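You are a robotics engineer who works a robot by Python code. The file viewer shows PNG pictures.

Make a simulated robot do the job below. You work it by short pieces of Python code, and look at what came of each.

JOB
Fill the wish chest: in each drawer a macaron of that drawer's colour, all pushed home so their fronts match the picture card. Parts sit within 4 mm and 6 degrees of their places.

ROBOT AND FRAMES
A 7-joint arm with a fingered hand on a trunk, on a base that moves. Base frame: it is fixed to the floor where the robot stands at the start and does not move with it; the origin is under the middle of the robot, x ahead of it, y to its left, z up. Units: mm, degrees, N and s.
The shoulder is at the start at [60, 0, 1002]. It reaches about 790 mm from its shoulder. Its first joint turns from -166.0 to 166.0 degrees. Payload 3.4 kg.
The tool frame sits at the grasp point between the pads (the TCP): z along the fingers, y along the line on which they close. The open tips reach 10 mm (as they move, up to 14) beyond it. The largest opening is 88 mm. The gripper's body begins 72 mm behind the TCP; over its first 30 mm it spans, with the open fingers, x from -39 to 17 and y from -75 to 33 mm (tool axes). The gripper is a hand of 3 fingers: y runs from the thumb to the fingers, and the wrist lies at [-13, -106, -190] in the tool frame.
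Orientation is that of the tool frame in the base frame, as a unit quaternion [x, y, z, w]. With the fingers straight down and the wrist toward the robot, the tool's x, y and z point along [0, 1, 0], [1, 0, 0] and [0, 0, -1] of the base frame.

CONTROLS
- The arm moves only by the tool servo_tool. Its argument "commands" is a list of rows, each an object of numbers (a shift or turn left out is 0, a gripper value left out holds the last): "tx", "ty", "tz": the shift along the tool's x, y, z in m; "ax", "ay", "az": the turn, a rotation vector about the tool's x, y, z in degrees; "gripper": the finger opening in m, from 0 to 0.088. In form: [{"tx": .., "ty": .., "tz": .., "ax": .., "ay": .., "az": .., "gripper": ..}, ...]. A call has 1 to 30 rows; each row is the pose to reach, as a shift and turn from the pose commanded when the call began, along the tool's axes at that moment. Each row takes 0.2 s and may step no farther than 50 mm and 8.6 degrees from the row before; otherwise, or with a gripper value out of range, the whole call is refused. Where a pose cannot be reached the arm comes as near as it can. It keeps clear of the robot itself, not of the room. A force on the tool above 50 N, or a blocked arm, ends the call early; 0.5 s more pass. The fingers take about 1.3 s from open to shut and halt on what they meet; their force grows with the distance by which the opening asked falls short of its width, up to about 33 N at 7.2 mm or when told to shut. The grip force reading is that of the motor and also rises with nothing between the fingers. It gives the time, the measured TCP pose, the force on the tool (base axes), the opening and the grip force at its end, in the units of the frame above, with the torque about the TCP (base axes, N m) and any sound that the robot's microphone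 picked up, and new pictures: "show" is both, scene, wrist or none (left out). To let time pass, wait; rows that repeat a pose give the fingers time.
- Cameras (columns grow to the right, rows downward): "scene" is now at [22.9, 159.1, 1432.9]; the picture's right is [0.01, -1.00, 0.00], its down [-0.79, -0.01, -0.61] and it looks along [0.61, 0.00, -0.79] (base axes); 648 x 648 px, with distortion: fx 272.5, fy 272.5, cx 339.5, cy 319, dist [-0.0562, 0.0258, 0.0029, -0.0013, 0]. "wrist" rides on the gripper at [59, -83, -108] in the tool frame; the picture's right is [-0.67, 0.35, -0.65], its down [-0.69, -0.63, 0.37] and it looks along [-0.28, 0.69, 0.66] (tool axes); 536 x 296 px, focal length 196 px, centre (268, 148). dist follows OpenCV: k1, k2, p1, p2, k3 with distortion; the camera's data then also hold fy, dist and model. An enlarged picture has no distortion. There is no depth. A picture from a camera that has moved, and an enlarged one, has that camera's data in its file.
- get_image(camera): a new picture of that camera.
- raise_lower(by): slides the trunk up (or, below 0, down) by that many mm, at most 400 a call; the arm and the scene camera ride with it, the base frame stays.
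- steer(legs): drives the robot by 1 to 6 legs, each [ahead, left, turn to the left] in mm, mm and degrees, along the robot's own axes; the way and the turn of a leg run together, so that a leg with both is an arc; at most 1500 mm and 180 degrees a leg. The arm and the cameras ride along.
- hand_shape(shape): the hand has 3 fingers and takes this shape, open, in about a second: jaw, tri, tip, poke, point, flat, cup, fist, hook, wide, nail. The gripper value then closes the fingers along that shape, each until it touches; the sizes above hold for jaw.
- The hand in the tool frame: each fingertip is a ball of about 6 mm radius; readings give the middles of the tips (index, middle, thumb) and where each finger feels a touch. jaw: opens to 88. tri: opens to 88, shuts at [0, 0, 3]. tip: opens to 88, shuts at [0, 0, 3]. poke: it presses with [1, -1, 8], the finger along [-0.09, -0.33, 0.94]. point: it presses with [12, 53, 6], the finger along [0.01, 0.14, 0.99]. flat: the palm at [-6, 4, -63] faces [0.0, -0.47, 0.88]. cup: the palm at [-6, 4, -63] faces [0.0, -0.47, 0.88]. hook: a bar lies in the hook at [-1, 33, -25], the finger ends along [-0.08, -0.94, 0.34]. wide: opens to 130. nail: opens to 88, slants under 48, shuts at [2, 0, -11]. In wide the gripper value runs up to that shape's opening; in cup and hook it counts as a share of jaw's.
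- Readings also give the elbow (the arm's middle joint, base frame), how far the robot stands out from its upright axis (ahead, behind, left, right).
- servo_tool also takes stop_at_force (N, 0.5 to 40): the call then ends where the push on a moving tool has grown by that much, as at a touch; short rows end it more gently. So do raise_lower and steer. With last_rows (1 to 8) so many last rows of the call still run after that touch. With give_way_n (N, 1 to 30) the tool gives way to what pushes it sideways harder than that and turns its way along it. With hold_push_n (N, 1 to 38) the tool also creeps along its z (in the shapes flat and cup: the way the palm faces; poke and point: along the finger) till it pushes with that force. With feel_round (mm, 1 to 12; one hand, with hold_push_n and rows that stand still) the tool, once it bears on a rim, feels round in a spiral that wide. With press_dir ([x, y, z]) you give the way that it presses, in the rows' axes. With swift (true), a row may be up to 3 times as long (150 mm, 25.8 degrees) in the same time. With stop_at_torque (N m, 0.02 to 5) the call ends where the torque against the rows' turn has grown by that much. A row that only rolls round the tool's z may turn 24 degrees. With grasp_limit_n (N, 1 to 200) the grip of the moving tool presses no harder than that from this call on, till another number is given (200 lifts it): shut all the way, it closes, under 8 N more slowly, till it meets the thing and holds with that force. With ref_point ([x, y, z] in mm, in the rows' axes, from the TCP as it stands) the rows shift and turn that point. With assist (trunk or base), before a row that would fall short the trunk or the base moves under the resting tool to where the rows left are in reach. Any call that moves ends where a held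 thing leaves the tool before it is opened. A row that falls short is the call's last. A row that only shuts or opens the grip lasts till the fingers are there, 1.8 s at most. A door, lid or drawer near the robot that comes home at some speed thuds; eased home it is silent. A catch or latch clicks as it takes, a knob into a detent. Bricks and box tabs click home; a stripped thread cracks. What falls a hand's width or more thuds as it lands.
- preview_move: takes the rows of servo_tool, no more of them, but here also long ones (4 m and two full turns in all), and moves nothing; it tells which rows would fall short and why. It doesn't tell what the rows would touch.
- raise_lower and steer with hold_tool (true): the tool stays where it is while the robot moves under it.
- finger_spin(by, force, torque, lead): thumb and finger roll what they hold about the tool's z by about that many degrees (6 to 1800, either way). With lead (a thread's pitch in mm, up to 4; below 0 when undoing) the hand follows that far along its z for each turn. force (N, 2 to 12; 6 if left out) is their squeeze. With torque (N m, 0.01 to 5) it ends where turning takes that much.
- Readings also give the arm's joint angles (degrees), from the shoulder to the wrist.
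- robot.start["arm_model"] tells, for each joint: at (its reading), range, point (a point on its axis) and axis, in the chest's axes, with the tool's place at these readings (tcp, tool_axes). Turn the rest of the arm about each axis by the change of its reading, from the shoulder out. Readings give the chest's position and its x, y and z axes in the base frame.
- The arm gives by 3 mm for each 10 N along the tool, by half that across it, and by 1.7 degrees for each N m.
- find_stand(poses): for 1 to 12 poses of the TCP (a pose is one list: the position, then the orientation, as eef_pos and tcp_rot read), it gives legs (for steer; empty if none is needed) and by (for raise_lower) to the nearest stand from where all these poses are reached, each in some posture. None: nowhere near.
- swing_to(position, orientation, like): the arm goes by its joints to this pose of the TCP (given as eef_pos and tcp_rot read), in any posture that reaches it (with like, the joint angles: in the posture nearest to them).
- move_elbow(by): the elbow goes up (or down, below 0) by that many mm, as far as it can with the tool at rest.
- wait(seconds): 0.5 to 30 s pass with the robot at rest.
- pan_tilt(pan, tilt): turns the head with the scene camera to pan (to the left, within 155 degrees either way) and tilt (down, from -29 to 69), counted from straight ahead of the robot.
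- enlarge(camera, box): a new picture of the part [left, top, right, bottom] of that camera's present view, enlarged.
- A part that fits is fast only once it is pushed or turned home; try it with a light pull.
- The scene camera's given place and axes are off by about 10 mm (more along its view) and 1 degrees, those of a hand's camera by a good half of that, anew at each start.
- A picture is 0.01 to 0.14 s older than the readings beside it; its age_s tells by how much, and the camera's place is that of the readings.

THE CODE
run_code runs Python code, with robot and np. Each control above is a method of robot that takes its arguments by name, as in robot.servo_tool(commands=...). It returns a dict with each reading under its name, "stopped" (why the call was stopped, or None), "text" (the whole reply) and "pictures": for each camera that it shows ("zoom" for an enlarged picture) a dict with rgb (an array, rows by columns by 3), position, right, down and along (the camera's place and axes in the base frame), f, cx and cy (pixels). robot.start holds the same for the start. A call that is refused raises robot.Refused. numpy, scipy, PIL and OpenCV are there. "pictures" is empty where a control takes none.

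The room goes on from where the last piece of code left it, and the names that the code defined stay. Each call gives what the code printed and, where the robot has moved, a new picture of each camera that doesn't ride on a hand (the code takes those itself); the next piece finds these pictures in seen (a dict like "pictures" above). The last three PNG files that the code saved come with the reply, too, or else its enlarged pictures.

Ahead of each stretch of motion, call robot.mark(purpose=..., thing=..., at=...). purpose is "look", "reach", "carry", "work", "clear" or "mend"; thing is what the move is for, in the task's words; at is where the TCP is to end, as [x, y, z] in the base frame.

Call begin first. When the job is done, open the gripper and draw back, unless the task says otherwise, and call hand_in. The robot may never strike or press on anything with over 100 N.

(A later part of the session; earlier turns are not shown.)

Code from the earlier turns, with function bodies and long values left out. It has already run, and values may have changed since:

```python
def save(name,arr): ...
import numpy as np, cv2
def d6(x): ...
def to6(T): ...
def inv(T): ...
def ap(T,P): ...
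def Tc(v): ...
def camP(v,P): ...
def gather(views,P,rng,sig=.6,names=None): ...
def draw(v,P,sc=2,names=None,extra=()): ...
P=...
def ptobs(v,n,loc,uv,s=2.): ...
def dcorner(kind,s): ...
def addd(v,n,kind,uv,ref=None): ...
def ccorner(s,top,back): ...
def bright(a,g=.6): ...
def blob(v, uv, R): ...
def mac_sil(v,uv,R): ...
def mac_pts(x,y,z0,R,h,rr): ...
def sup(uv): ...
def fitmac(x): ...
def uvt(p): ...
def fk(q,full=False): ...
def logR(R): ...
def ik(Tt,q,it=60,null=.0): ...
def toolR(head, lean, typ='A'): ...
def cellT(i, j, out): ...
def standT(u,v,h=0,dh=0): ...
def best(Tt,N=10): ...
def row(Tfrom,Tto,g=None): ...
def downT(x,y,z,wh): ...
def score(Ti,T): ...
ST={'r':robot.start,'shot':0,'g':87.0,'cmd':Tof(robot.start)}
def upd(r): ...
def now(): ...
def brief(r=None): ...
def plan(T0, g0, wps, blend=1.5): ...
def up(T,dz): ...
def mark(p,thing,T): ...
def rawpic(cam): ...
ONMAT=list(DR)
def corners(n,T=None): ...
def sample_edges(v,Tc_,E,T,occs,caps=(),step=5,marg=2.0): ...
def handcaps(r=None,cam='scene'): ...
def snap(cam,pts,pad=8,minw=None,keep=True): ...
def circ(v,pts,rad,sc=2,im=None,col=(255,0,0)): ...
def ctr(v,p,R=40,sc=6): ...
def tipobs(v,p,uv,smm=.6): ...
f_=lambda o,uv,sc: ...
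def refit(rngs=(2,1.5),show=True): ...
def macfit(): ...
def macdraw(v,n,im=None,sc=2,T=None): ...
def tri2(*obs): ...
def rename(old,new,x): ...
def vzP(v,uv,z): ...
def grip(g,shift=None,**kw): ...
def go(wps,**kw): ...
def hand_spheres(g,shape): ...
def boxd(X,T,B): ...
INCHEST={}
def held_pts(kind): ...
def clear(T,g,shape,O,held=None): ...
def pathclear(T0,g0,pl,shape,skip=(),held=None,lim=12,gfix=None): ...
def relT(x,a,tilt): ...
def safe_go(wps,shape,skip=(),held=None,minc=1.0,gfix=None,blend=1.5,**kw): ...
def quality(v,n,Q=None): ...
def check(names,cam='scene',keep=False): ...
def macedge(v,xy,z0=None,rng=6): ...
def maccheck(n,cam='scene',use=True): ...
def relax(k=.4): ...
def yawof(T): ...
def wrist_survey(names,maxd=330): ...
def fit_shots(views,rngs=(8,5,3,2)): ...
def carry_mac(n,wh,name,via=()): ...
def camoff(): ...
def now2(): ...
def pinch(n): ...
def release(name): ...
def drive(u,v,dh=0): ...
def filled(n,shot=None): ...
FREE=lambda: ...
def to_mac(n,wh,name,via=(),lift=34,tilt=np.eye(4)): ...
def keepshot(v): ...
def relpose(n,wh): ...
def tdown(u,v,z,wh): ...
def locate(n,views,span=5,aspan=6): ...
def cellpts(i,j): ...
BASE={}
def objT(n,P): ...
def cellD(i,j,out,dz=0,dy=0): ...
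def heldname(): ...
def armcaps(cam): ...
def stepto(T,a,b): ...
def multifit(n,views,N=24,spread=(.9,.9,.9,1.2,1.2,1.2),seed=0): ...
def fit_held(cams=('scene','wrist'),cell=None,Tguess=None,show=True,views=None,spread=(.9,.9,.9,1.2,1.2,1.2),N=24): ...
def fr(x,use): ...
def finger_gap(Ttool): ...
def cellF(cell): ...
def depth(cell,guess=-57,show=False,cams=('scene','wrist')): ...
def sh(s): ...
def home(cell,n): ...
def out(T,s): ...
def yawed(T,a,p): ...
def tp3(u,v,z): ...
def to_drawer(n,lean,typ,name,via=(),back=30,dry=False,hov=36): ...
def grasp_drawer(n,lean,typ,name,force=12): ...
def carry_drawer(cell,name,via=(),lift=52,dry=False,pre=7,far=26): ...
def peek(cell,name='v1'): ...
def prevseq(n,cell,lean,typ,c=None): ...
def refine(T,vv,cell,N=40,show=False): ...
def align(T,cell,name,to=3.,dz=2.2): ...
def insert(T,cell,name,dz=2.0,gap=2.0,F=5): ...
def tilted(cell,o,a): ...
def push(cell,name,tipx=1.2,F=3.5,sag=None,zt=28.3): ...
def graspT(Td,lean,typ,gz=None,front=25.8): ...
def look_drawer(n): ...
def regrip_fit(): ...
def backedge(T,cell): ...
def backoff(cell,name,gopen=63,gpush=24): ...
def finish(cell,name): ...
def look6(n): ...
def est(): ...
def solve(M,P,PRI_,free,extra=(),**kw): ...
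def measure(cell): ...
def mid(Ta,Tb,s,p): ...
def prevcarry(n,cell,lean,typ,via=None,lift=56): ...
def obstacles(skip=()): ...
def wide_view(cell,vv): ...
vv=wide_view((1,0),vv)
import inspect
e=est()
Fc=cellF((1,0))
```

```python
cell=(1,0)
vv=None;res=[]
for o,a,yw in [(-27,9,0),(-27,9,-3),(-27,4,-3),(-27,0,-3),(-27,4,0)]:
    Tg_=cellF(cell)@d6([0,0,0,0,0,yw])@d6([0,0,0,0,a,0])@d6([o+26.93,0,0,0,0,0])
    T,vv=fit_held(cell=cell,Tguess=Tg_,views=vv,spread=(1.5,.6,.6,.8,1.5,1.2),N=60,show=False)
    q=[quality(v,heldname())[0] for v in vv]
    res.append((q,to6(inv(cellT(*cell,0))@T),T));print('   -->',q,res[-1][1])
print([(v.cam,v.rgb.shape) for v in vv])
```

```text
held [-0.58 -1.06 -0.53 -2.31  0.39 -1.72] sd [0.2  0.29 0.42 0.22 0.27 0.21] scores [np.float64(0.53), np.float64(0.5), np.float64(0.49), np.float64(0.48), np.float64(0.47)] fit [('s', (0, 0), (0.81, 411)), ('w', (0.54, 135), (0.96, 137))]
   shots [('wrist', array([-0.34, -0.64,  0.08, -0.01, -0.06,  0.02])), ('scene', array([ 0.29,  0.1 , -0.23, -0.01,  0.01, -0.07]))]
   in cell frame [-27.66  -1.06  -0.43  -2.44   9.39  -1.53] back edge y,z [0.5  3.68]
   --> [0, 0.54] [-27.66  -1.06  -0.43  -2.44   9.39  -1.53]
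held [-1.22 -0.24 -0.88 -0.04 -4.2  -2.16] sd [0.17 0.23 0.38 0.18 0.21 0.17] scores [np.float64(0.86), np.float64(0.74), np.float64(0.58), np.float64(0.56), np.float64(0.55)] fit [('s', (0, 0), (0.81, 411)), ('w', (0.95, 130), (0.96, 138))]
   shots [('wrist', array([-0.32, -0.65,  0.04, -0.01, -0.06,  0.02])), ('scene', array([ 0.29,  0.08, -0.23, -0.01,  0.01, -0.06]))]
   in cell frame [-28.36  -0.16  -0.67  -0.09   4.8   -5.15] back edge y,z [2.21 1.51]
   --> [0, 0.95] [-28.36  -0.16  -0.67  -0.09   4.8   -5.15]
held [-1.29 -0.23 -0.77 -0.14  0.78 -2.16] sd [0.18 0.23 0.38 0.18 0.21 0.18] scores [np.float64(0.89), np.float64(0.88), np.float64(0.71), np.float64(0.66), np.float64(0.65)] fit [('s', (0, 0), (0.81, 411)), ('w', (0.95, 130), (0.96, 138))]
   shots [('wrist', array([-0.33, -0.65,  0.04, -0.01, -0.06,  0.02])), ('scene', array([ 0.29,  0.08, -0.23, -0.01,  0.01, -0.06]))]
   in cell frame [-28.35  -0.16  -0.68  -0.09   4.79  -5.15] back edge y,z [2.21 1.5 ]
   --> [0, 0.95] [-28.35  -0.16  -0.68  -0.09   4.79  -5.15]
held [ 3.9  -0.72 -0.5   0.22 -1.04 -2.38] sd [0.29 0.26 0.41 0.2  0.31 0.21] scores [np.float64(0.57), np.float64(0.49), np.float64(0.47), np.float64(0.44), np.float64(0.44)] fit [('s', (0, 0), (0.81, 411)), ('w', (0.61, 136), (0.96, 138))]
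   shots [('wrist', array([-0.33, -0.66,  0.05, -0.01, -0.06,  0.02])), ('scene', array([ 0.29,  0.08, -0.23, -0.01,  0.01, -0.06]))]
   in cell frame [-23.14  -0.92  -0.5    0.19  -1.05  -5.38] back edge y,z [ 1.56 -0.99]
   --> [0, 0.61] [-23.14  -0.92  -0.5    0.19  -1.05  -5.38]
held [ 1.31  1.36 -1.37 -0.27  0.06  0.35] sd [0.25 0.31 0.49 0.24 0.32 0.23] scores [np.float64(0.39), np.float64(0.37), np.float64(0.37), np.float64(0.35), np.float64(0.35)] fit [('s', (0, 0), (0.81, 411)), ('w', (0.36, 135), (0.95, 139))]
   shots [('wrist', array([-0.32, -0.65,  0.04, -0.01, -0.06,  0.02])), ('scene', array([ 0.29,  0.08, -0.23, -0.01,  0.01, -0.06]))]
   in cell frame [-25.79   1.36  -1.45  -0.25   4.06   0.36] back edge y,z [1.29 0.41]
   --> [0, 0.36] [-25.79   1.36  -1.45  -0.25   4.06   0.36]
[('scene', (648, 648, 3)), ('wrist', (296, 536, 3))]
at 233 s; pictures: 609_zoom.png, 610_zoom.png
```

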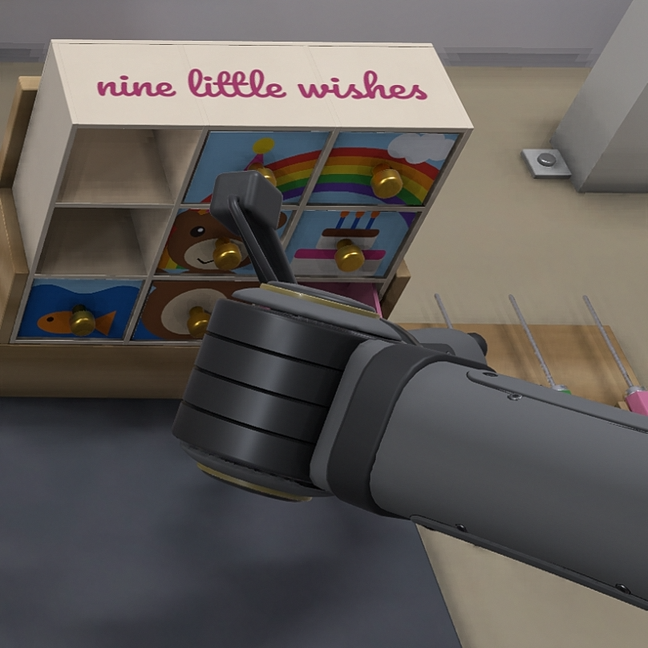

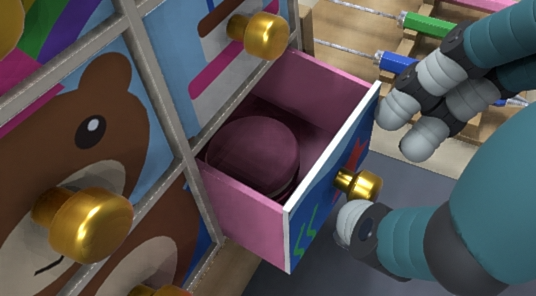

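```python
cell=(1,0);Fc=cellF(cell);e=est()
tn=np.array([4.5,18.5,3.9]);t0=ap(inv(Fc)@e,tn);print(t0)
def pose_(p,e,t0): T=e.copy();T[:3,3]+=Fc[:3,:3]@(np.array(p)-t0);return T
p1=[(39.3,t0[1]+.3,23.6),(39.3,16,23.2)]
print(pathclear(e,24,[(pose_(p,e,t0),24) for p in p1+[(6,18,26.3)]],'jaw'))
mark('mend','starfish drawer',pose_(p1[-1],e,t0))
upd(robot.servo_tool(commands=[row(e,pose_(p,e,t0)) for p in p1]));ST['cmd']=pose_(p1[-1],e,t0);brief()
e=est();tp_=ap(inv(Fc)@e,ST['r']['fingertips']);print(tp_)
T,vv=fit_held(cell=cell,Tguess=res[1][2],spread=(1.,.6,.6,.8,2.5,1.5),N=80,show=True)
```

```text
[36.53 19.62 23.53]
{'in_cake': (9.8, 'f', 2), 'in_belly': (10.9, 'f', 2), 'chest': (3.9, 'f', 2)}
t 234.3 pos [663.9, -71.8, 873.8] F [2.5, -8.2, 2.3] w 25.9 gf 0.0 q [76.4, 56.5, 75.8, 119.8, 56.6, -68.3, -17.4] stop None
    fingertips: [[5.0, 20.9, 4.5], [-8.9, 18.6, 2.5], [-0.2, -19.2, 2.4]]
    touch: [[8.6, 21.7, 10.5], -, -]
    joints allow a turn about the tool's z of: [290.0, -280.0]
[[ 39.14  20.07  21.47]
 [ 51.02  17.91  13.93]
 [ 44.77 -19.97  19.41]]
held [-1.42  2.77 -2.98  0.09  2.74 -1.29] sd [0.17 0.24 0.39 0.19 0.2  0.17] scores [np.float64(0.92), np.float64(0.92), np.float64(0.92), np.float64(0.92), np.float64(0.92)] fit [('s', (0, 0), (0.85, 409)), ('w', (0.97, 140), (0.53, 160))]
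   shots [('scene', array([ 0.42,  0.33,  0.06,  0.02,  0.01, -0.06])), ('wrist', array([-1.2 , -0.29,  3.26,  0.17, -0.14,  0.04]))]
   in cell frame [-29.77   2.73  -3.53   0.07   7.54  -6.44] back edge y,z [ 5.58 -0.17]
at 234 s; pictures: scene, v1.png
```

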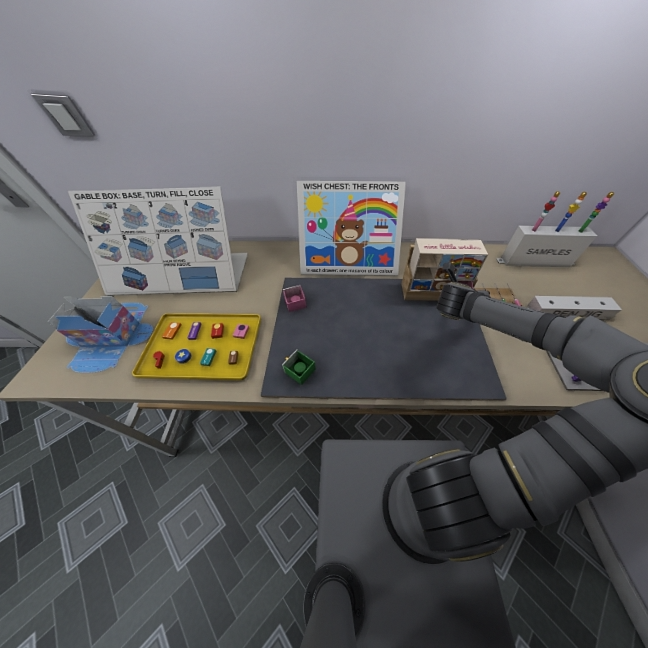

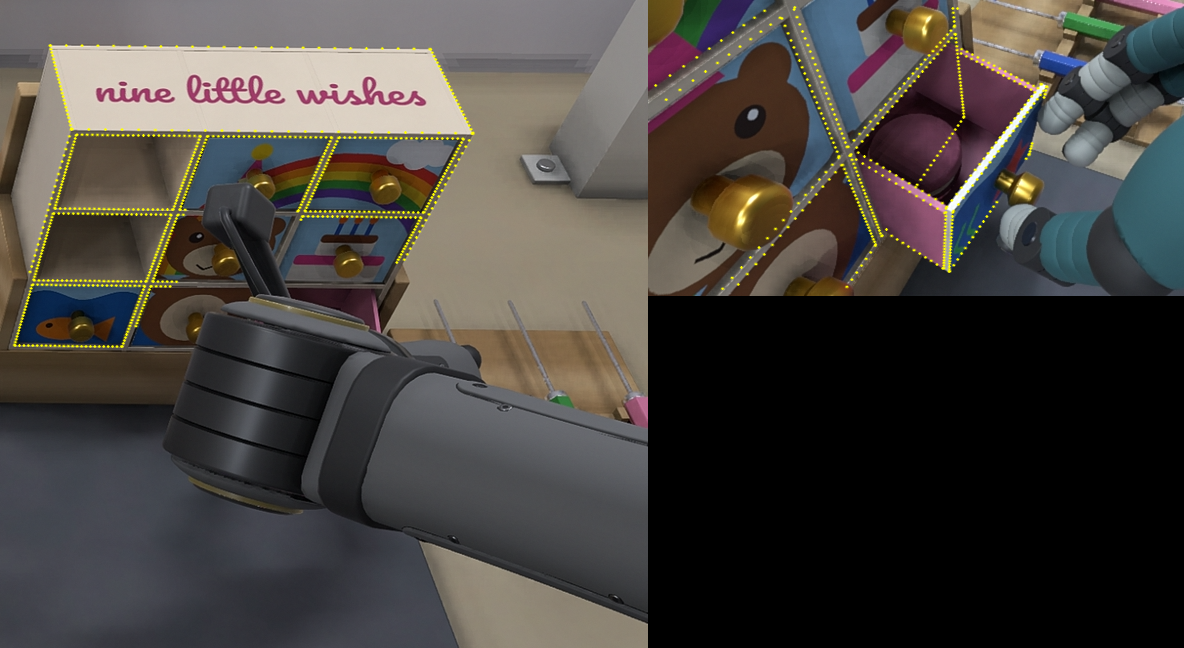

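```python
r=ST['r'];print(r['text'])
e=est();X=inv(Fc)@e
print('tool axes in cell',X[:3,:3].round(2))
print('touch in cell',ap(X,[8.6,21.7,10.5]),'tip',ap(X,r['fingertips'][0]))
print('force in cell',Fc[:3,:3].T@np.array(r['ft_force']),'torque',Fc[:3,:3].T@np.array(r['wrist_torque']))
v=snap('wrist',ap(Fc,[[15,10,5],[55,35,40],[15,35,40],[55,10,5]]),keep=False,pad=2)
save('v1',cv2.resize(v.rgb,None,fx=2.5,fy=2.5,interpolation=cv2.INTER_CUBIC))
v2=snap('wrist',ap(Fc,[[-5,-30,-5],[55,35,40],[-5,35,45],[55,-30,-5],[0,-30,45]]),keep=False,pad=2)
save('v2',cv2.resize(v2.rgb,None,fx=2.5,fy=2.5,interpolation=cv2.INTER_CUBIC))
```

```text
t: 234.3
eef_pos: [663.9, -71.8, 873.8]
tcp_rot: [0.927, 0.141, 0.343, -0.049]
ft_force: [2.5, -8.2, 2.3]
wrist_torque: [0.0, -0.08, -0.12]
gripper_width: 25.9
finger_force: 0.0
shape: jaw
fingertips: [[5.0, 20.9, 4.5], [-8.9, 18.6, 2.5], [-0.2, -19.2, 2.4]]
touch: [[8.6, 21.7, 10.5], -, -]
joint angles: [76.4, 56.5, 75.8, 119.8, 56.6, -68.3, -17.4]
elbow: [297.3, -204.5, 1136.0]
joints allow a turn about the tool's z of: [290.0, -280.0]
trunk travel left (down, up): [-475.0, 115.0]
robot x, y, heading: [99.0, -50.6, 16.9]
stands out: [548.0, 267.0, 267.0, 286.0]
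chest position: [100.1, -49.6, 1000.7]
chest axes: [[0.9568, 0.2908, 0.0005], [-0.2908, 0.9568, 0.001], [-0.0002, -0.0011, 1.0]]
head pan, tilt: [0.4, 52.3]
tool axes in cell [[-0.76 -0.01 -0.65]
 [-0.01  1.    0.  ]
 [ 0.65  0.01 -0.76]]
touch in cell [32.5  20.84 19.25] tip [39.14 20.07 21.47]
force in cell [-0.04  8.57  2.3 ] torque [ 0.02  0.08 -0.12]
at 234 s; pictures: v1.png, v2.png
```

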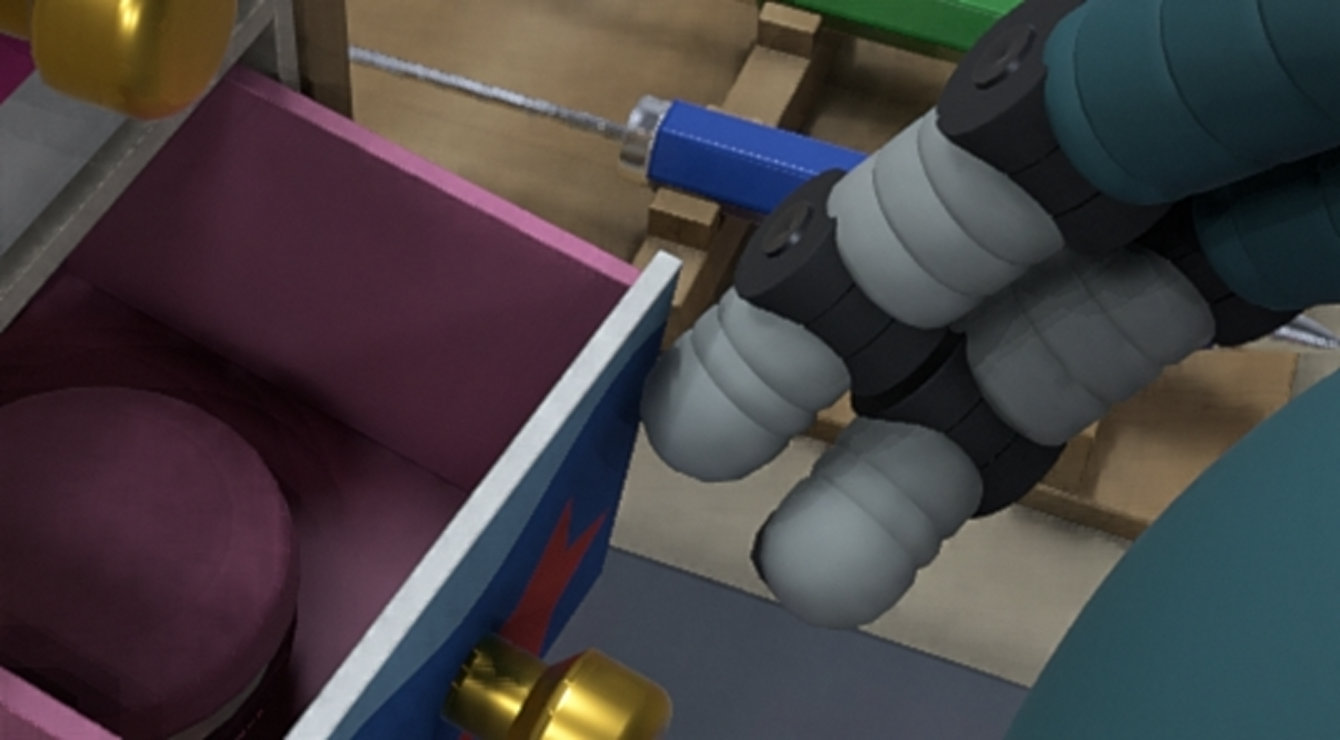

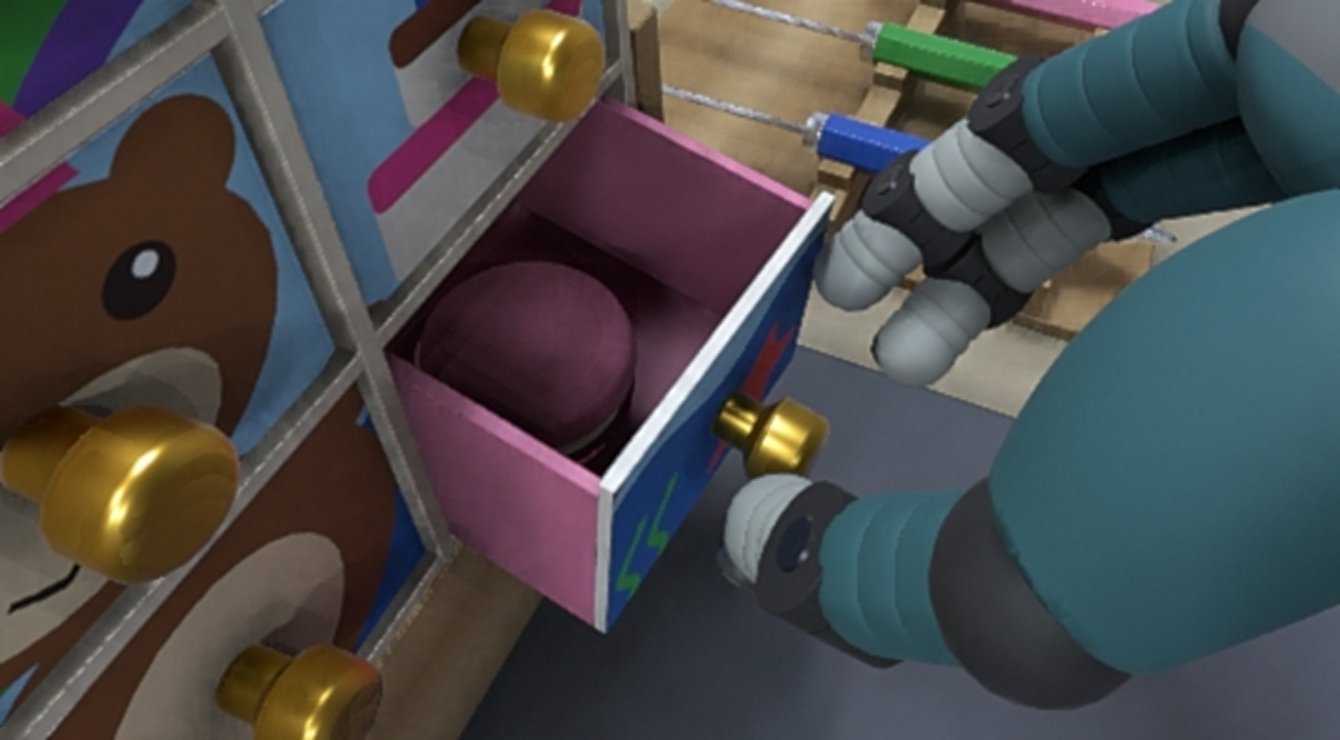

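```python
c=ST['cmd']
def shc(T,d): T=T.copy();T[:3,3]+=Fc[:3,:3]@np.array(d,float);return T
pl=[shc(c,[0,4.5,0]),shc(c,[0,8.5,.5]),shc(c,[1.5,9.5,1]),shc(c,[6,9,1.5])]
print(pathclear(c,24,[(T,24) for T in pl],'jaw'))
mark('mend','starfish drawer',pl[-1])
upd(robot.servo_tool(commands=[row(c,T) for T in pl]));ST['cmd']=pl[-1];brief()
e=est();tp_=ap(inv(Fc)@e,ST['r']['fingertips']);print(tp_,Fc[:3,:3].T@np.array(ST['r']['ft_force']))
T,vv=fit_held(cell=cell,Tguess=res[1][2],spread=(1.5,.6,.6,.8,2.5,1.5),N=100,show=True)
```

```text
{}
t 235.7 pos [660.9, -75.6, 877.8] F [0.4, 1.0, 0.1] w 22.8 gf 0.0 q [78.6, 55.8, 76.4, 120.8, 56.8, -66.7, -18.1] stop None
    fingertips: [[5.3, 15.0, 2.2], [-8.9, 18.6, 2.5], [-0.4, -18.1, 1.7]]
    joints allow a turn about the tool's z of: [290.0, -280.0]
[[ 44.11  16.76  26.77]
 [ 54.64  20.58  17.32]
 [ 49.35 -16.24  23.32]] [-0.67 -0.84  0.1 ]
held [ 0.71  0.86 -2.04 -0.68  4.52  0.36] sd [0.24 0.61 0.65 0.45 0.19 0.22] scores [np.float64(0.69), np.float64(0.62), np.float64(0.58), np.float64(0.5), np.float64(0.49)] fit [('s', (0, 0), (0.57, 423)), ('w', (0.7, 149), (0.65, 159))]
   shots [('scene', array([-0.03,  0.51, -0.39, -0.02,  0.09, -0.17])), ('wrist', array([-0.2 , -0.54,  0.11,  0.14, -0.19, -0.31]))]
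   in cell frame [-27.74   0.64  -2.76  -0.55   9.35  -4.77] back edge y,z [2.94 1.34]
at 236 s; pictures: scene, v1.png
```

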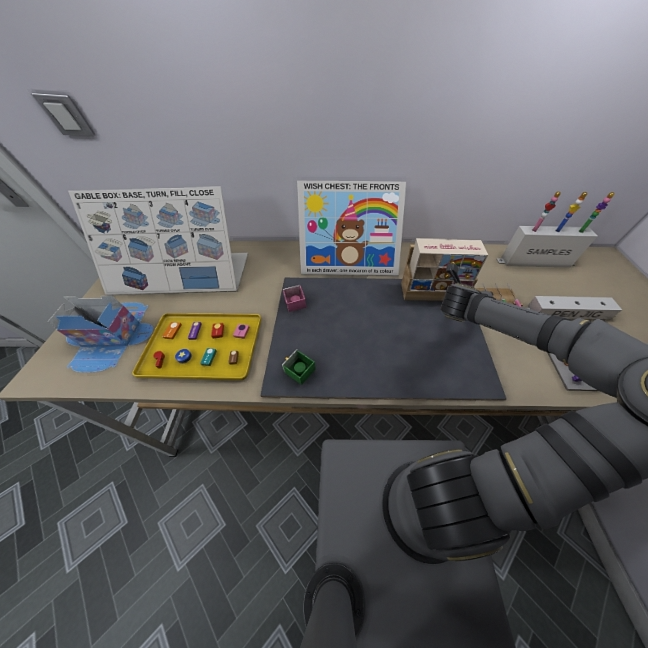

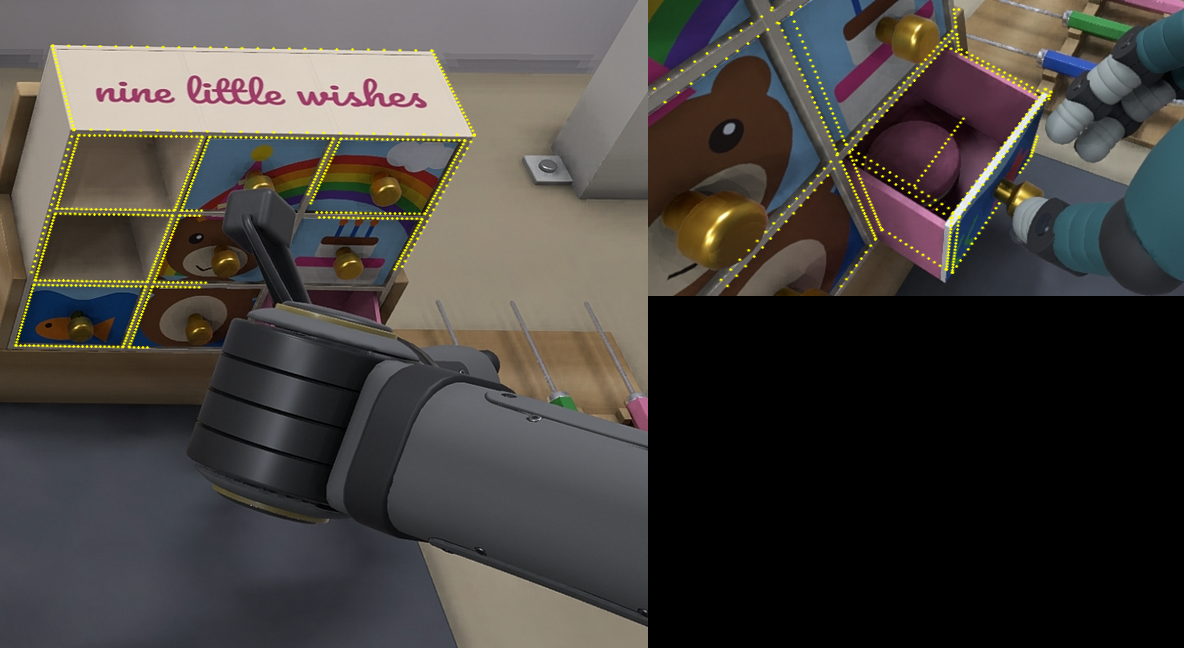

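```python
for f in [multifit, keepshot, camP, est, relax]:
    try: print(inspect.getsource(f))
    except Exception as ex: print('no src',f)
print(P['chest'])
vs=snap('scene',corners('chest'),keep=False,pad=5);vw=snap('wrist',corners('chest'),keep=False,pad=5)
for v in (vs,vw):
    v.objs=['chest']+['in_'+k for k in INCHEST];v.caps=v.caps+armcaps(v.cam)
    Q=dict(P)
    for rng in (5,3,2,1.5):
        M=gather([v],Q,rng,names=['chest'])
        solve(M,Q,{'chest':(P['chest'],[3,3,.5,2,.01,.01])},['chest'],iters=2,c=rng/3)
    print(v.cam,Q['chest']-P['chest'],quality(v,'chest',Q),quality(v,'chest',P))
check(ONMAT)
save('v1',cv2.resize(vw.rgb,None,fx=2.5,fy=2.5,interpolation=cv2.INTER_CUBIC))
```

```text
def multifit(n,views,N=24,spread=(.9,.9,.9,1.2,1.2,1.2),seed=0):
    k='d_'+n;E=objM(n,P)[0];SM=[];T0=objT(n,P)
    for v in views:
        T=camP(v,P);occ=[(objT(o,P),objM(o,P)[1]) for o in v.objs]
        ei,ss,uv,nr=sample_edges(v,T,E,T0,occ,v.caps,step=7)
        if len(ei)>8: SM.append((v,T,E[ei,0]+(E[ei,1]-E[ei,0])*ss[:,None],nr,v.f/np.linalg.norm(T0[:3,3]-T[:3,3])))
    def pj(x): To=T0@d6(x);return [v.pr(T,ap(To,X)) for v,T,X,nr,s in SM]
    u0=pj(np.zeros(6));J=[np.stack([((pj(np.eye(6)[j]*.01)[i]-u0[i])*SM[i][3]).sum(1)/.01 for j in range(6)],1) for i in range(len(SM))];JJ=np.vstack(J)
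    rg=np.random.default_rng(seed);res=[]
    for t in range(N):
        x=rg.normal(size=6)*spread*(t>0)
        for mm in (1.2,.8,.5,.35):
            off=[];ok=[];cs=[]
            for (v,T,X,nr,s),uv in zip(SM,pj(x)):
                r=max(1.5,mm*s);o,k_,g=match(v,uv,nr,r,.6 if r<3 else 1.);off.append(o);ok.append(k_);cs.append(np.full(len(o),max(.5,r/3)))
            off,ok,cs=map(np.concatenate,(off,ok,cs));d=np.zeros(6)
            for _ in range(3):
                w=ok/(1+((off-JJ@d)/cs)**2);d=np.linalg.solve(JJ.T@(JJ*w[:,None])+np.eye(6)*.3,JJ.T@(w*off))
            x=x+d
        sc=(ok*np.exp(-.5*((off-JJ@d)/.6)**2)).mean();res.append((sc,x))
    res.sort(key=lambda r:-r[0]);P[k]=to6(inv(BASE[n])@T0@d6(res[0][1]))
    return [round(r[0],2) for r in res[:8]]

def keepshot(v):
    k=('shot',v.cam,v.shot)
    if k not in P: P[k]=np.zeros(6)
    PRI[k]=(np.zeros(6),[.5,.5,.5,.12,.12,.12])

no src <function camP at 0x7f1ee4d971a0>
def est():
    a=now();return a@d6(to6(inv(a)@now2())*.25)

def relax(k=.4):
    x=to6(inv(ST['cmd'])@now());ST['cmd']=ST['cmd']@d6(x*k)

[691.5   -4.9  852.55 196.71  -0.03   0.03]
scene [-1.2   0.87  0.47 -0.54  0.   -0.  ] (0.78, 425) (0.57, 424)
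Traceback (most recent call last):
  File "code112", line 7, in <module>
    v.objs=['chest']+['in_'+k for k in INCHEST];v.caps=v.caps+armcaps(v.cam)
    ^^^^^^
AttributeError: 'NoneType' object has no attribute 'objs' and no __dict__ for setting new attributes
at 236 s; pictures: 625_zoom.png
```

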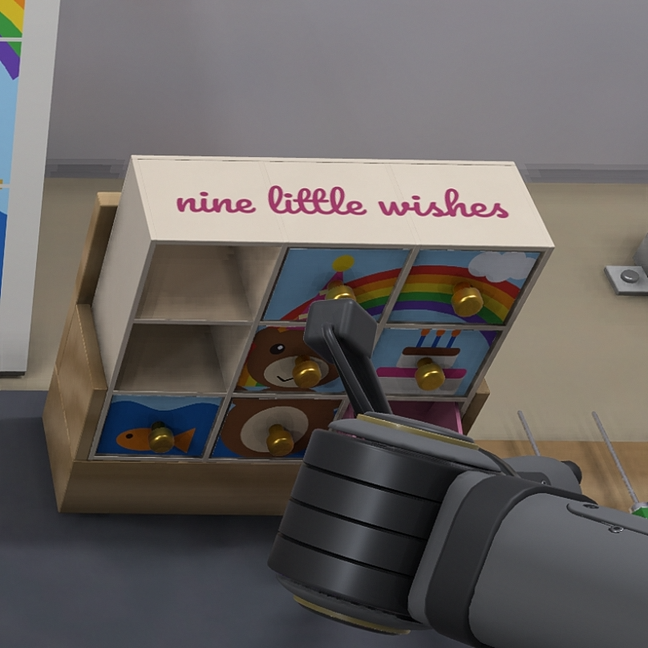

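```python
vw1=snap('wrist',np.r_[cellpts(1,0),cellpts(0,0),cellpts(0,1),cellpts(1,1)],keep=False,pad=5)
vw2=snap('wrist',np.r_[cellpts(1,0),ap(Fc,[[40,-30,0],[40,30,40]])],keep=False,pad=4)
print(vw1 is None, vw2 is None)
ow=robot.get_image(camera='wrist')['pictures']['wrist']['rgb'];save('v3',cv2.resize(ow,None,fx=2,fy=2,interpolation=cv2.INTER_CUBIC))
hn=heldname()
views=[v for v in (vs,vw1,vw2) if v is not None]
for v in views:
    v.objs=['chest',hn]+['in_'+k for k in INCHEST];v.caps=v.caps+armcaps(v.cam);keepshot(v)
ks=list({('shot',v.cam,v.shot) for v in views})
best=[]
for dx in ([0,0,0],[-1.2,.9,-.5],[-.5,1,-1],[0,1.2,0],[-1.5,1.5,-1.2]):
    Q={k:(np.array(x,float).copy() if isinstance(x,np.ndarray) else x) for k,x in P.items()}
    for k in ks: Q[k]=np.zeros(6)
    Q['chest']=P['chest']+[dx[0],dx[1],0,dx[2],0,0]
    pri={k:(np.zeros(6),[.4,.4,.4,.06,.06,.06]) for k in ks};pri['chest']=(P['chest'],[4,4,.05,3,.01,.01])
    for rng in (6,4,2.5,1.5):
        M=[]
        for v in views: M+=gather([v],Q,rng if v.cam=='wrist' else max(1.5,rng*.55),sig=max(.6,rng/6),names=['chest'])
        solve(M,Q,pri,ks+['chest'],iters=2,c=max(.6,rng/4))
    q=[quality(v,'chest',Q) for v in views];print((Q['chest']-P['chest']).round(2),q,[(k[1],Q[k].round(2)) for k in ks]);best.append((sum(a[0] for a in q),Q))
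Qb=max(best,key=lambda b:b[0])[1]
save('v1',np.hstack([draw(views[0],Qb,1,names=['chest']),np.pad(np.vstack([draw(v,Qb,1,names=['chest']) for v in views[1:]]),((0,648-296*(len(views)-1)),(0,0),(0,0)))]))
```

```text
False False
[ 2.85 -1.09 -0.01  0.14 -0.   -0.  ] [(0.5, 338), (0.62, 139), (0.59, 87)] [('scene', array([-0.24, -0.13, -0.74,  0.08,  0.11, -0.08])), ('wrist', array([-1.75, -1.85,  1.57,  0.26, -0.11, -0.01]))]
[-1.08  1.39 -0.   -0.72  0.    0.  ] [(0.81, 426), (0.59, 255), (0.46, 156)] [('scene', array([ 0.11,  0.09, -0.06,  0.02,  0.01,  0.02])), ('wrist', array([-1.04, -0.15, -0.64, -0.26,  0.34, -0.21]))]
[-0.95  1.51 -0.   -0.75  0.   -0.  ] [(0.82, 426), (0.58, 256), (0.46, 157)] [('scene', array([ 0.08,  0.07, -0.04,  0.03,  0.  ,  0.02])), ('wrist', array([-0.73, -0.32, -0.57, -0.36,  0.14, -0.16]))]
[-0.06  2.12 -0.   -0.75  0.   -0.  ] [(0.82, 427), (0.56, 256), (0.53, 161)] [('scene', array([ 0.05, -0.13,  0.18,  0.07, -0.03,  0.02])), ('wrist', array([ 1.55, -0.29, -1.39,  0.  , -0.49,  0.43]))]
[-1.25  1.51 -0.   -0.71  0.    0.  ] [(0.81, 426), (0.58, 254), (0.56, 160)] [('scene', array([ 0.06,  0.12, -0.11,  0.01,  0.01,  0.01])), ('wrist', array([-1.26, -0.39, -0.19, -0.21,  0.5 , -0.31]))]
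at 236 s; pictures: v3.png, v1.png
```

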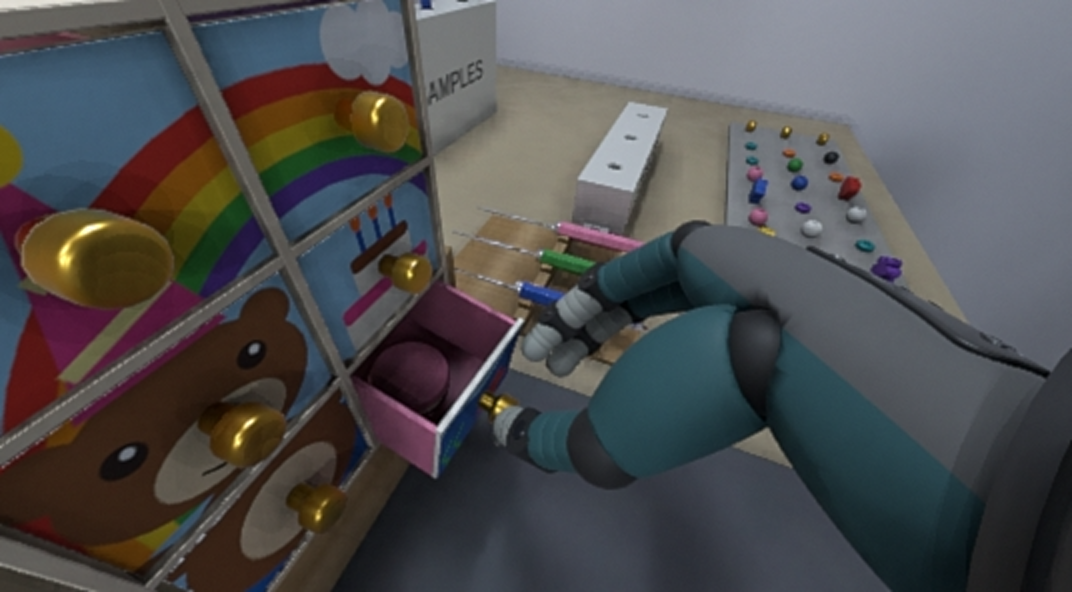

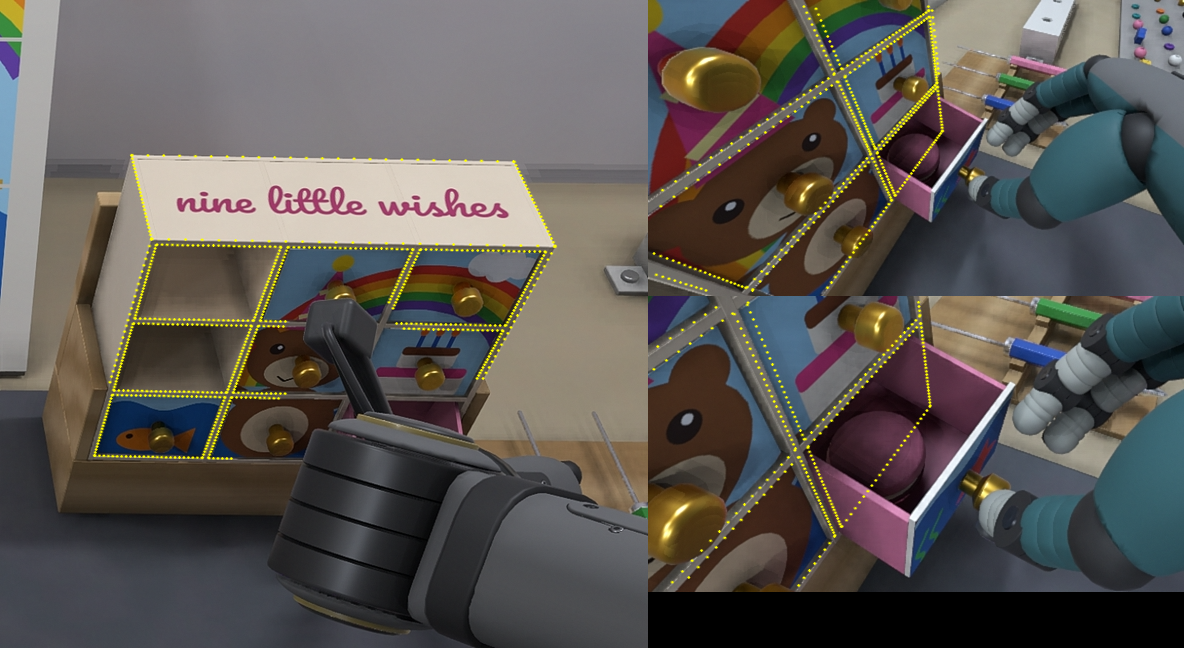

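```python
kw=[k for k in ks if k[1]=='wrist'][0];kS=[k for k in ks if k[1]=='scene'][0]
rg=np.random.default_rng(1);best=[]
for t in range(40):
    Q={k:(np.array(x,float).copy() if isinstance(x,np.ndarray) else x) for k,x in P.items()}
    Q[kS]=np.zeros(6);Q[kw]=rg.normal(size=6)*[1.6,1.6,1.6,.15,.15,.15]
    Q['chest']=P['chest']+[-1.0,1.5,0,-.75,0,0]
    pri={k:(np.zeros(6),[.4,.4,.4,.06,.06,.06]) for k in ks};pri['chest']=(P['chest'],[4,4,.05,3,.01,.01])
    for rng in (4,2.5,1.5):
        M=gather(views[1:],Q,rng,sig=max(.6,rng/6),names=['chest'])
        solve(M,Q,pri,[kw],iters=2,c=max(.6,rng/4))
    q=[quality(v,'chest',Q)[0] for v in views];best.append((sum(q),q,Q))
best.sort(key=lambda b:-b[0])
for b in best[:6]: print(b[1],b[2][kw].round(2))
Qb=best[0][2]
for rng in (2,1.5):
    M=gather(views,Qb,rng,names=['chest']);solve(M,Qb,pri,ks+['chest'],iters=2,c=.6)
print((Qb['chest']-P['chest']).round(2),[quality(v,'chest',Qb) for v in views],[(k[1],Qb[k].round(2)) for k in ks])
save('v1',np.hstack([draw(views[0],Qb,1,names=['chest']),np.pad(np.vstack([draw(v,Qb,1,names=['chest']) for v in views[1:]]),((0,648-296*(len(views)-1)),(0,0),(0,0)))]))
```

```text
[0.75, 0.69, 0.8] [ 0.94 -0.14 -0.91  0.15  0.08  0.23]
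[0.75, 0.64, 0.79] [ 1.02 -0.29 -0.82  0.08  0.04  0.24]
[0.75, 0.6, 0.78] [-0.37 -0.93  0.92 -0.18  0.22 -0.15]
[0.75, 0.65, 0.67] [ 1.52 -2.39  1.76  0.01  0.2   0.15]
[0.75, 0.73, 0.56] [ 1.08 -0.87 -0.13 -0.14 -0.07  0.18]
[0.75, 0.62, 0.66] [-0.41  0.7  -1.8  -0.06  0.13  0.02]
[-0.55  1.91 -0.   -0.69  0.   -0.  ] [(0.82, 428), (0.67, 253), (0.78, 161)] [('scene', array([ 0.08, -0.  ,  0.1 ,  0.04, -0.02,  0.  ])), ('wrist', array([ 0.35, -0.17, -0.95,  0.15,  0.05,  0.2 ]))]
at 236 s; pictures: v1.png
```

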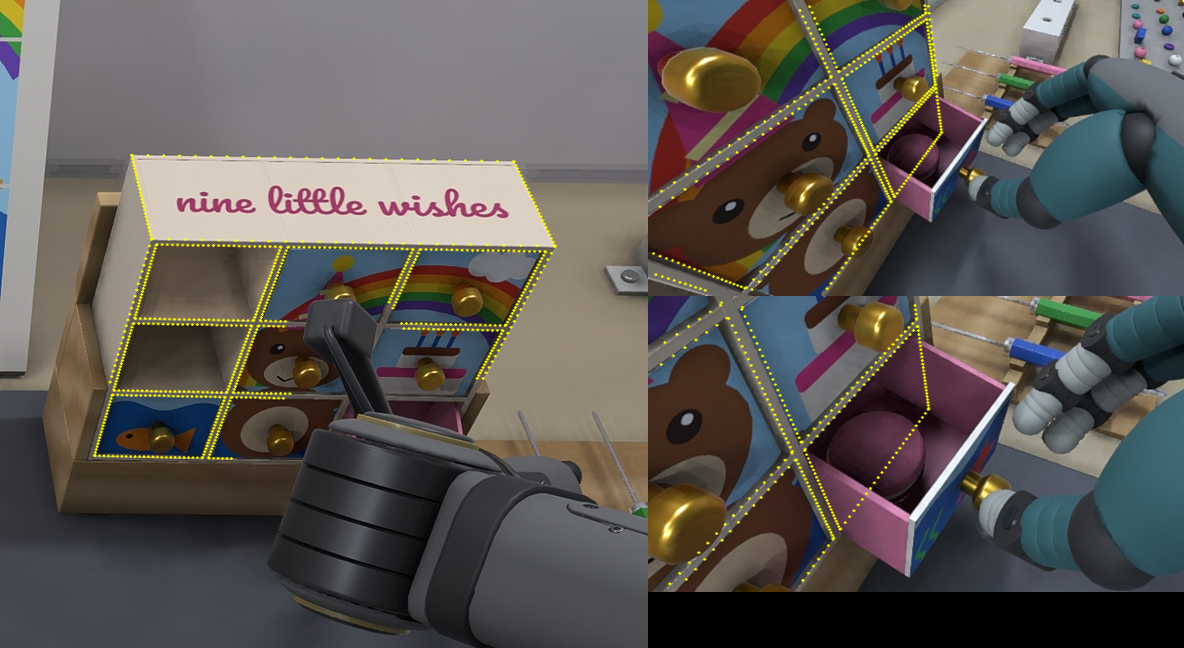

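```python
CH_OLD=P['chest'].copy()
P['chest']=Qb['chest'].copy()
for k in ks: P[k]=Qb[k].copy()
CELLOF={'rain':(1,2),'cake':(1,1),'face':(0,1),'hat':(0,2),'belly':(0,0),'fish':(-1,0)}
for n_,c_ in CELLOF.items(): home(c_,n_)
Fc=cellF(cell);res2=[]
for o,a,yw in [(-26,9,0),(-26,9,-4),(-26,5,-4),(-26,7,-2)]:
    Tg_=cellF(cell)@d6([0,0,0,0,0,yw])@d6([0,0,0,0,a,0])@d6([o+26.93,0,0,0,0,0])
    BASE[hn]=Tg_;P['d_'+hn]=np.zeros(6)
    sc=multifit(hn,views[1:],60,(1.5,.8,.8,.8,1.5,1.2))
    for rng in (2,1.5):
        M=gather(views[1:],P,rng,names=[hn]);solve(M,P,{'d_'+hn:(np.zeros(6),[5]*6)},['d_'+hn],iters=2)
    T=objT(hn,P);q=[quality(v,hn)[0] for v in views[1:]];res2.append((sum(q),T));print(q,to6(inv(cellT(*cell,0))@T).round(2))
T=max(res2,key=lambda r:r[0])[1];BASE[hn]=T;P['d_'+hn]=np.zeros(6)
save('v1',cv2.resize(draw(views[2],P,1,names=[hn]),None,fx=2,fy=2,interpolation=cv2.INTER_CUBIC))
Xd=inv(Fc)@T
print('plate corners',ap(Xd,[[29,-26,0],[29,26,0],[29,-26,40],[29,26,40],[29,0,20],[41,0,20]]).round(1))
print('tips',ap(inv(Fc)@est(),ST['r']['fingertips']).round(1))
```

```text
[0.81, 0.72] [-27.71   1.67  -2.37   2.37   9.69  -4.66]
[0.97, 0.95] [-26.93  -1.67   0.64  -0.33   9.85  -4.6 ]
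[0.81, 0.72] [-26.19   2.13  -3.26   2.57   7.4   -5.68]
[0.92, 0.83] [-27.28  -0.13  -0.73   0.8    9.68  -4.96]
plate corners [[ 26.4 -29.9  -4. ]
 [ 30.5  21.9  -4.6]
 [ 33.3 -30.   35.4]
 [ 37.4  21.9  34.8]
 [ 31.9  -4.   15.4]
 [ 43.7  -5.   13.4]]
tips [[ 43.2  19.3  26.8]
 [ 53.7  23.2  17.3]
 [ 48.9 -13.7  23.3]]
at 236 s; pictures: v1.png
```

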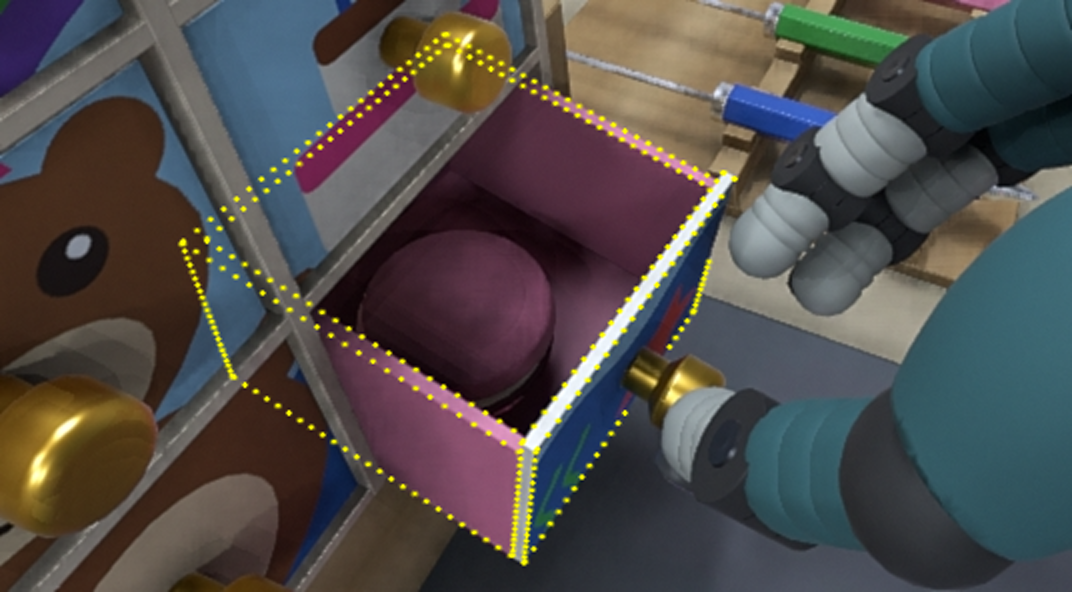

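```python
e=est();tp_=ap(inv(Fc)@e,ST['r']['fingertips']);t0=tp_[0]
pts=[(43.6,15,24.3),(43.2,13,22.8),(41,13.2,22.8),(38.5,14.6,25),(36,16,27.2),(33,16.5,27.5)]
tipx=1.2;n=int(np.ceil((33-tipx-6)/4.9));pts+=[(a,16.5,27.5) for a in list(np.linspace(33,tipx+6,n+1)[1:])+[tipx+3.5,tipx+2,tipx+1,tipx,tipx]]
print(pathclear(e,24,[(pose_((tipx+5,16.5,27.5),e,t0),24)],'jaw'))
mark('work','starfish drawer',pose_(pts[-1],e,t0))
r=upd(robot.servo_tool(commands=[row(e,pose_(p,e,t0)) for p in pts],stop_at_force=3.5));brief()
ST['cmd']=est() if r['stopped'] else pose_(pts[-1],e,t0)
print('tips',ap(inv(Fc)@est(),ST['r']['fingertips']).round(1),'F cell',Fc[:3,:3].T@np.array(r['ft_force']))
peek((1,0),'v1')
```

```text
{'in_cake': (9.9, 'f', 0), 'chest': (2.6, 'f', 0)}
t 239.4 pos [699.2, -63.3, 877.6] F [-2.7, -1.6, 0.1] w 23.7 gf 0.1 q [70.0, 59.3, 73.4, 110.4, 57.5, -67.2, -21.5] stop None
    fingertips: [[5.0, 17.5, 3.3], [-8.9, 18.6, 2.5], [-0.5, -18.9, 2.1]]
    touch: [[8.0, 18.7, 10.5], -, -]
    joints allow a turn about the tool's z of: [290.0, -270.0]
tips [[  2.   20.2  25.7]
 [ 13.1  21.6  17.3]
 [  8.  -16.   22.9]] F cell [3.04 0.79 0.1 ]
at 239 s; pictures: scene, v1.png
```

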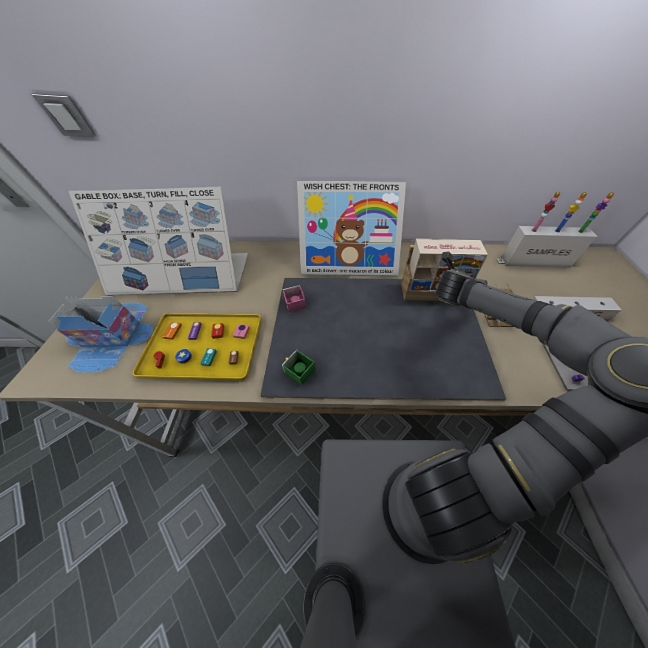

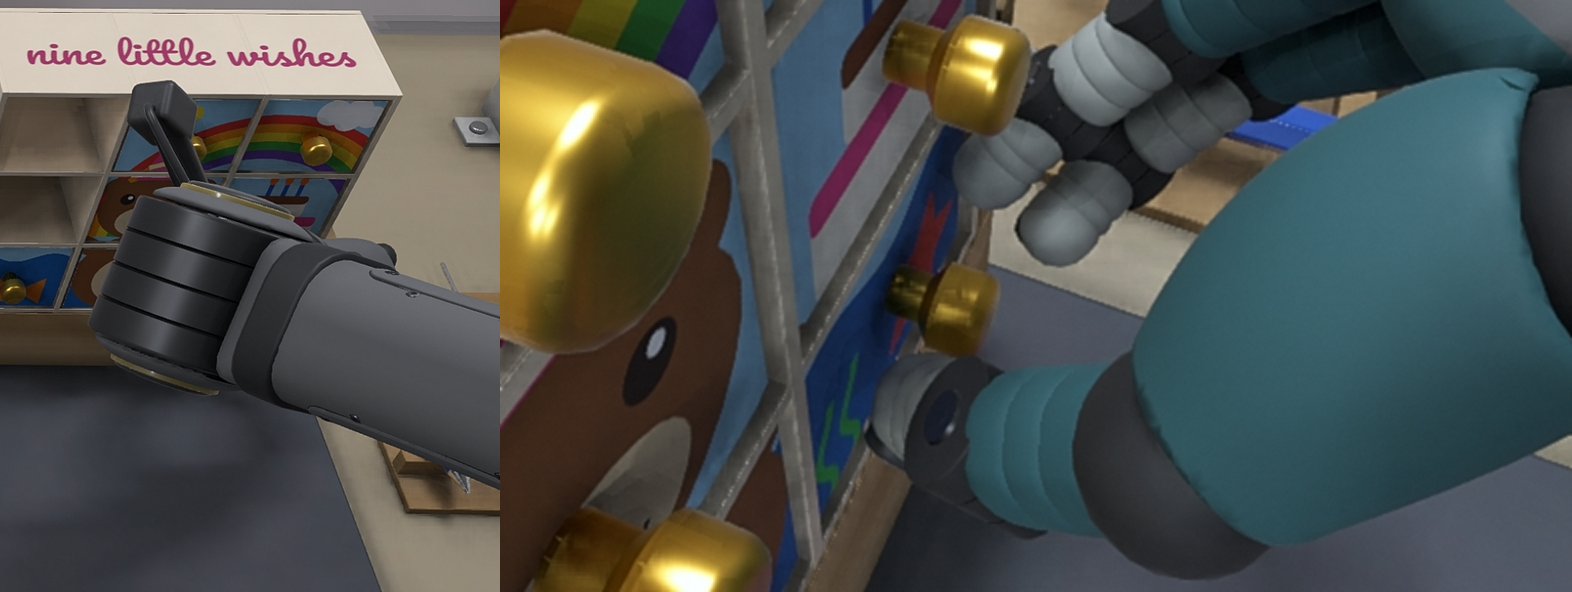

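```python
home((1,0),'star');CELLOF['star']=(1,0)
vs_=check(['chest']+ONMAT)
for n_ in ONMAT: print(n_,objT(n_,P)[:3,3],np.degrees(np.arctan2(objT(n_,P)[1,0],objT(n_,P)[0,0])),uvt(objT(n_,P)[:3,3]))
print(uvt(objT('chest',P)[:3,3]),uvt(now()[:3,3]),uvt(ST['r']['chest position']))
```

```text
chest scene shift [ 0.17 -0.58 -0.03  0.94] fit (0.83, 349)
pinkL+ scene shift [-0.57  0.34 -0.95] fit (0.62, 160)
greenF+ scene shift [-0.66  0.6  -0.07] fit (1.0, 198)
pinkL+ [553.89 392.02 809.65] 36.95141781417847 [215.19 296.  ]
greenF+ [352.36 292.01 809.69] 71.60235446847254 [177.7   74.15]
[-202.57  313.03] [-262.69  303.5 ] [ -74.84 -266.43]
at 239 s; pictures: 635_zoom.png, 636_zoom.png, 637_zoom.png
```

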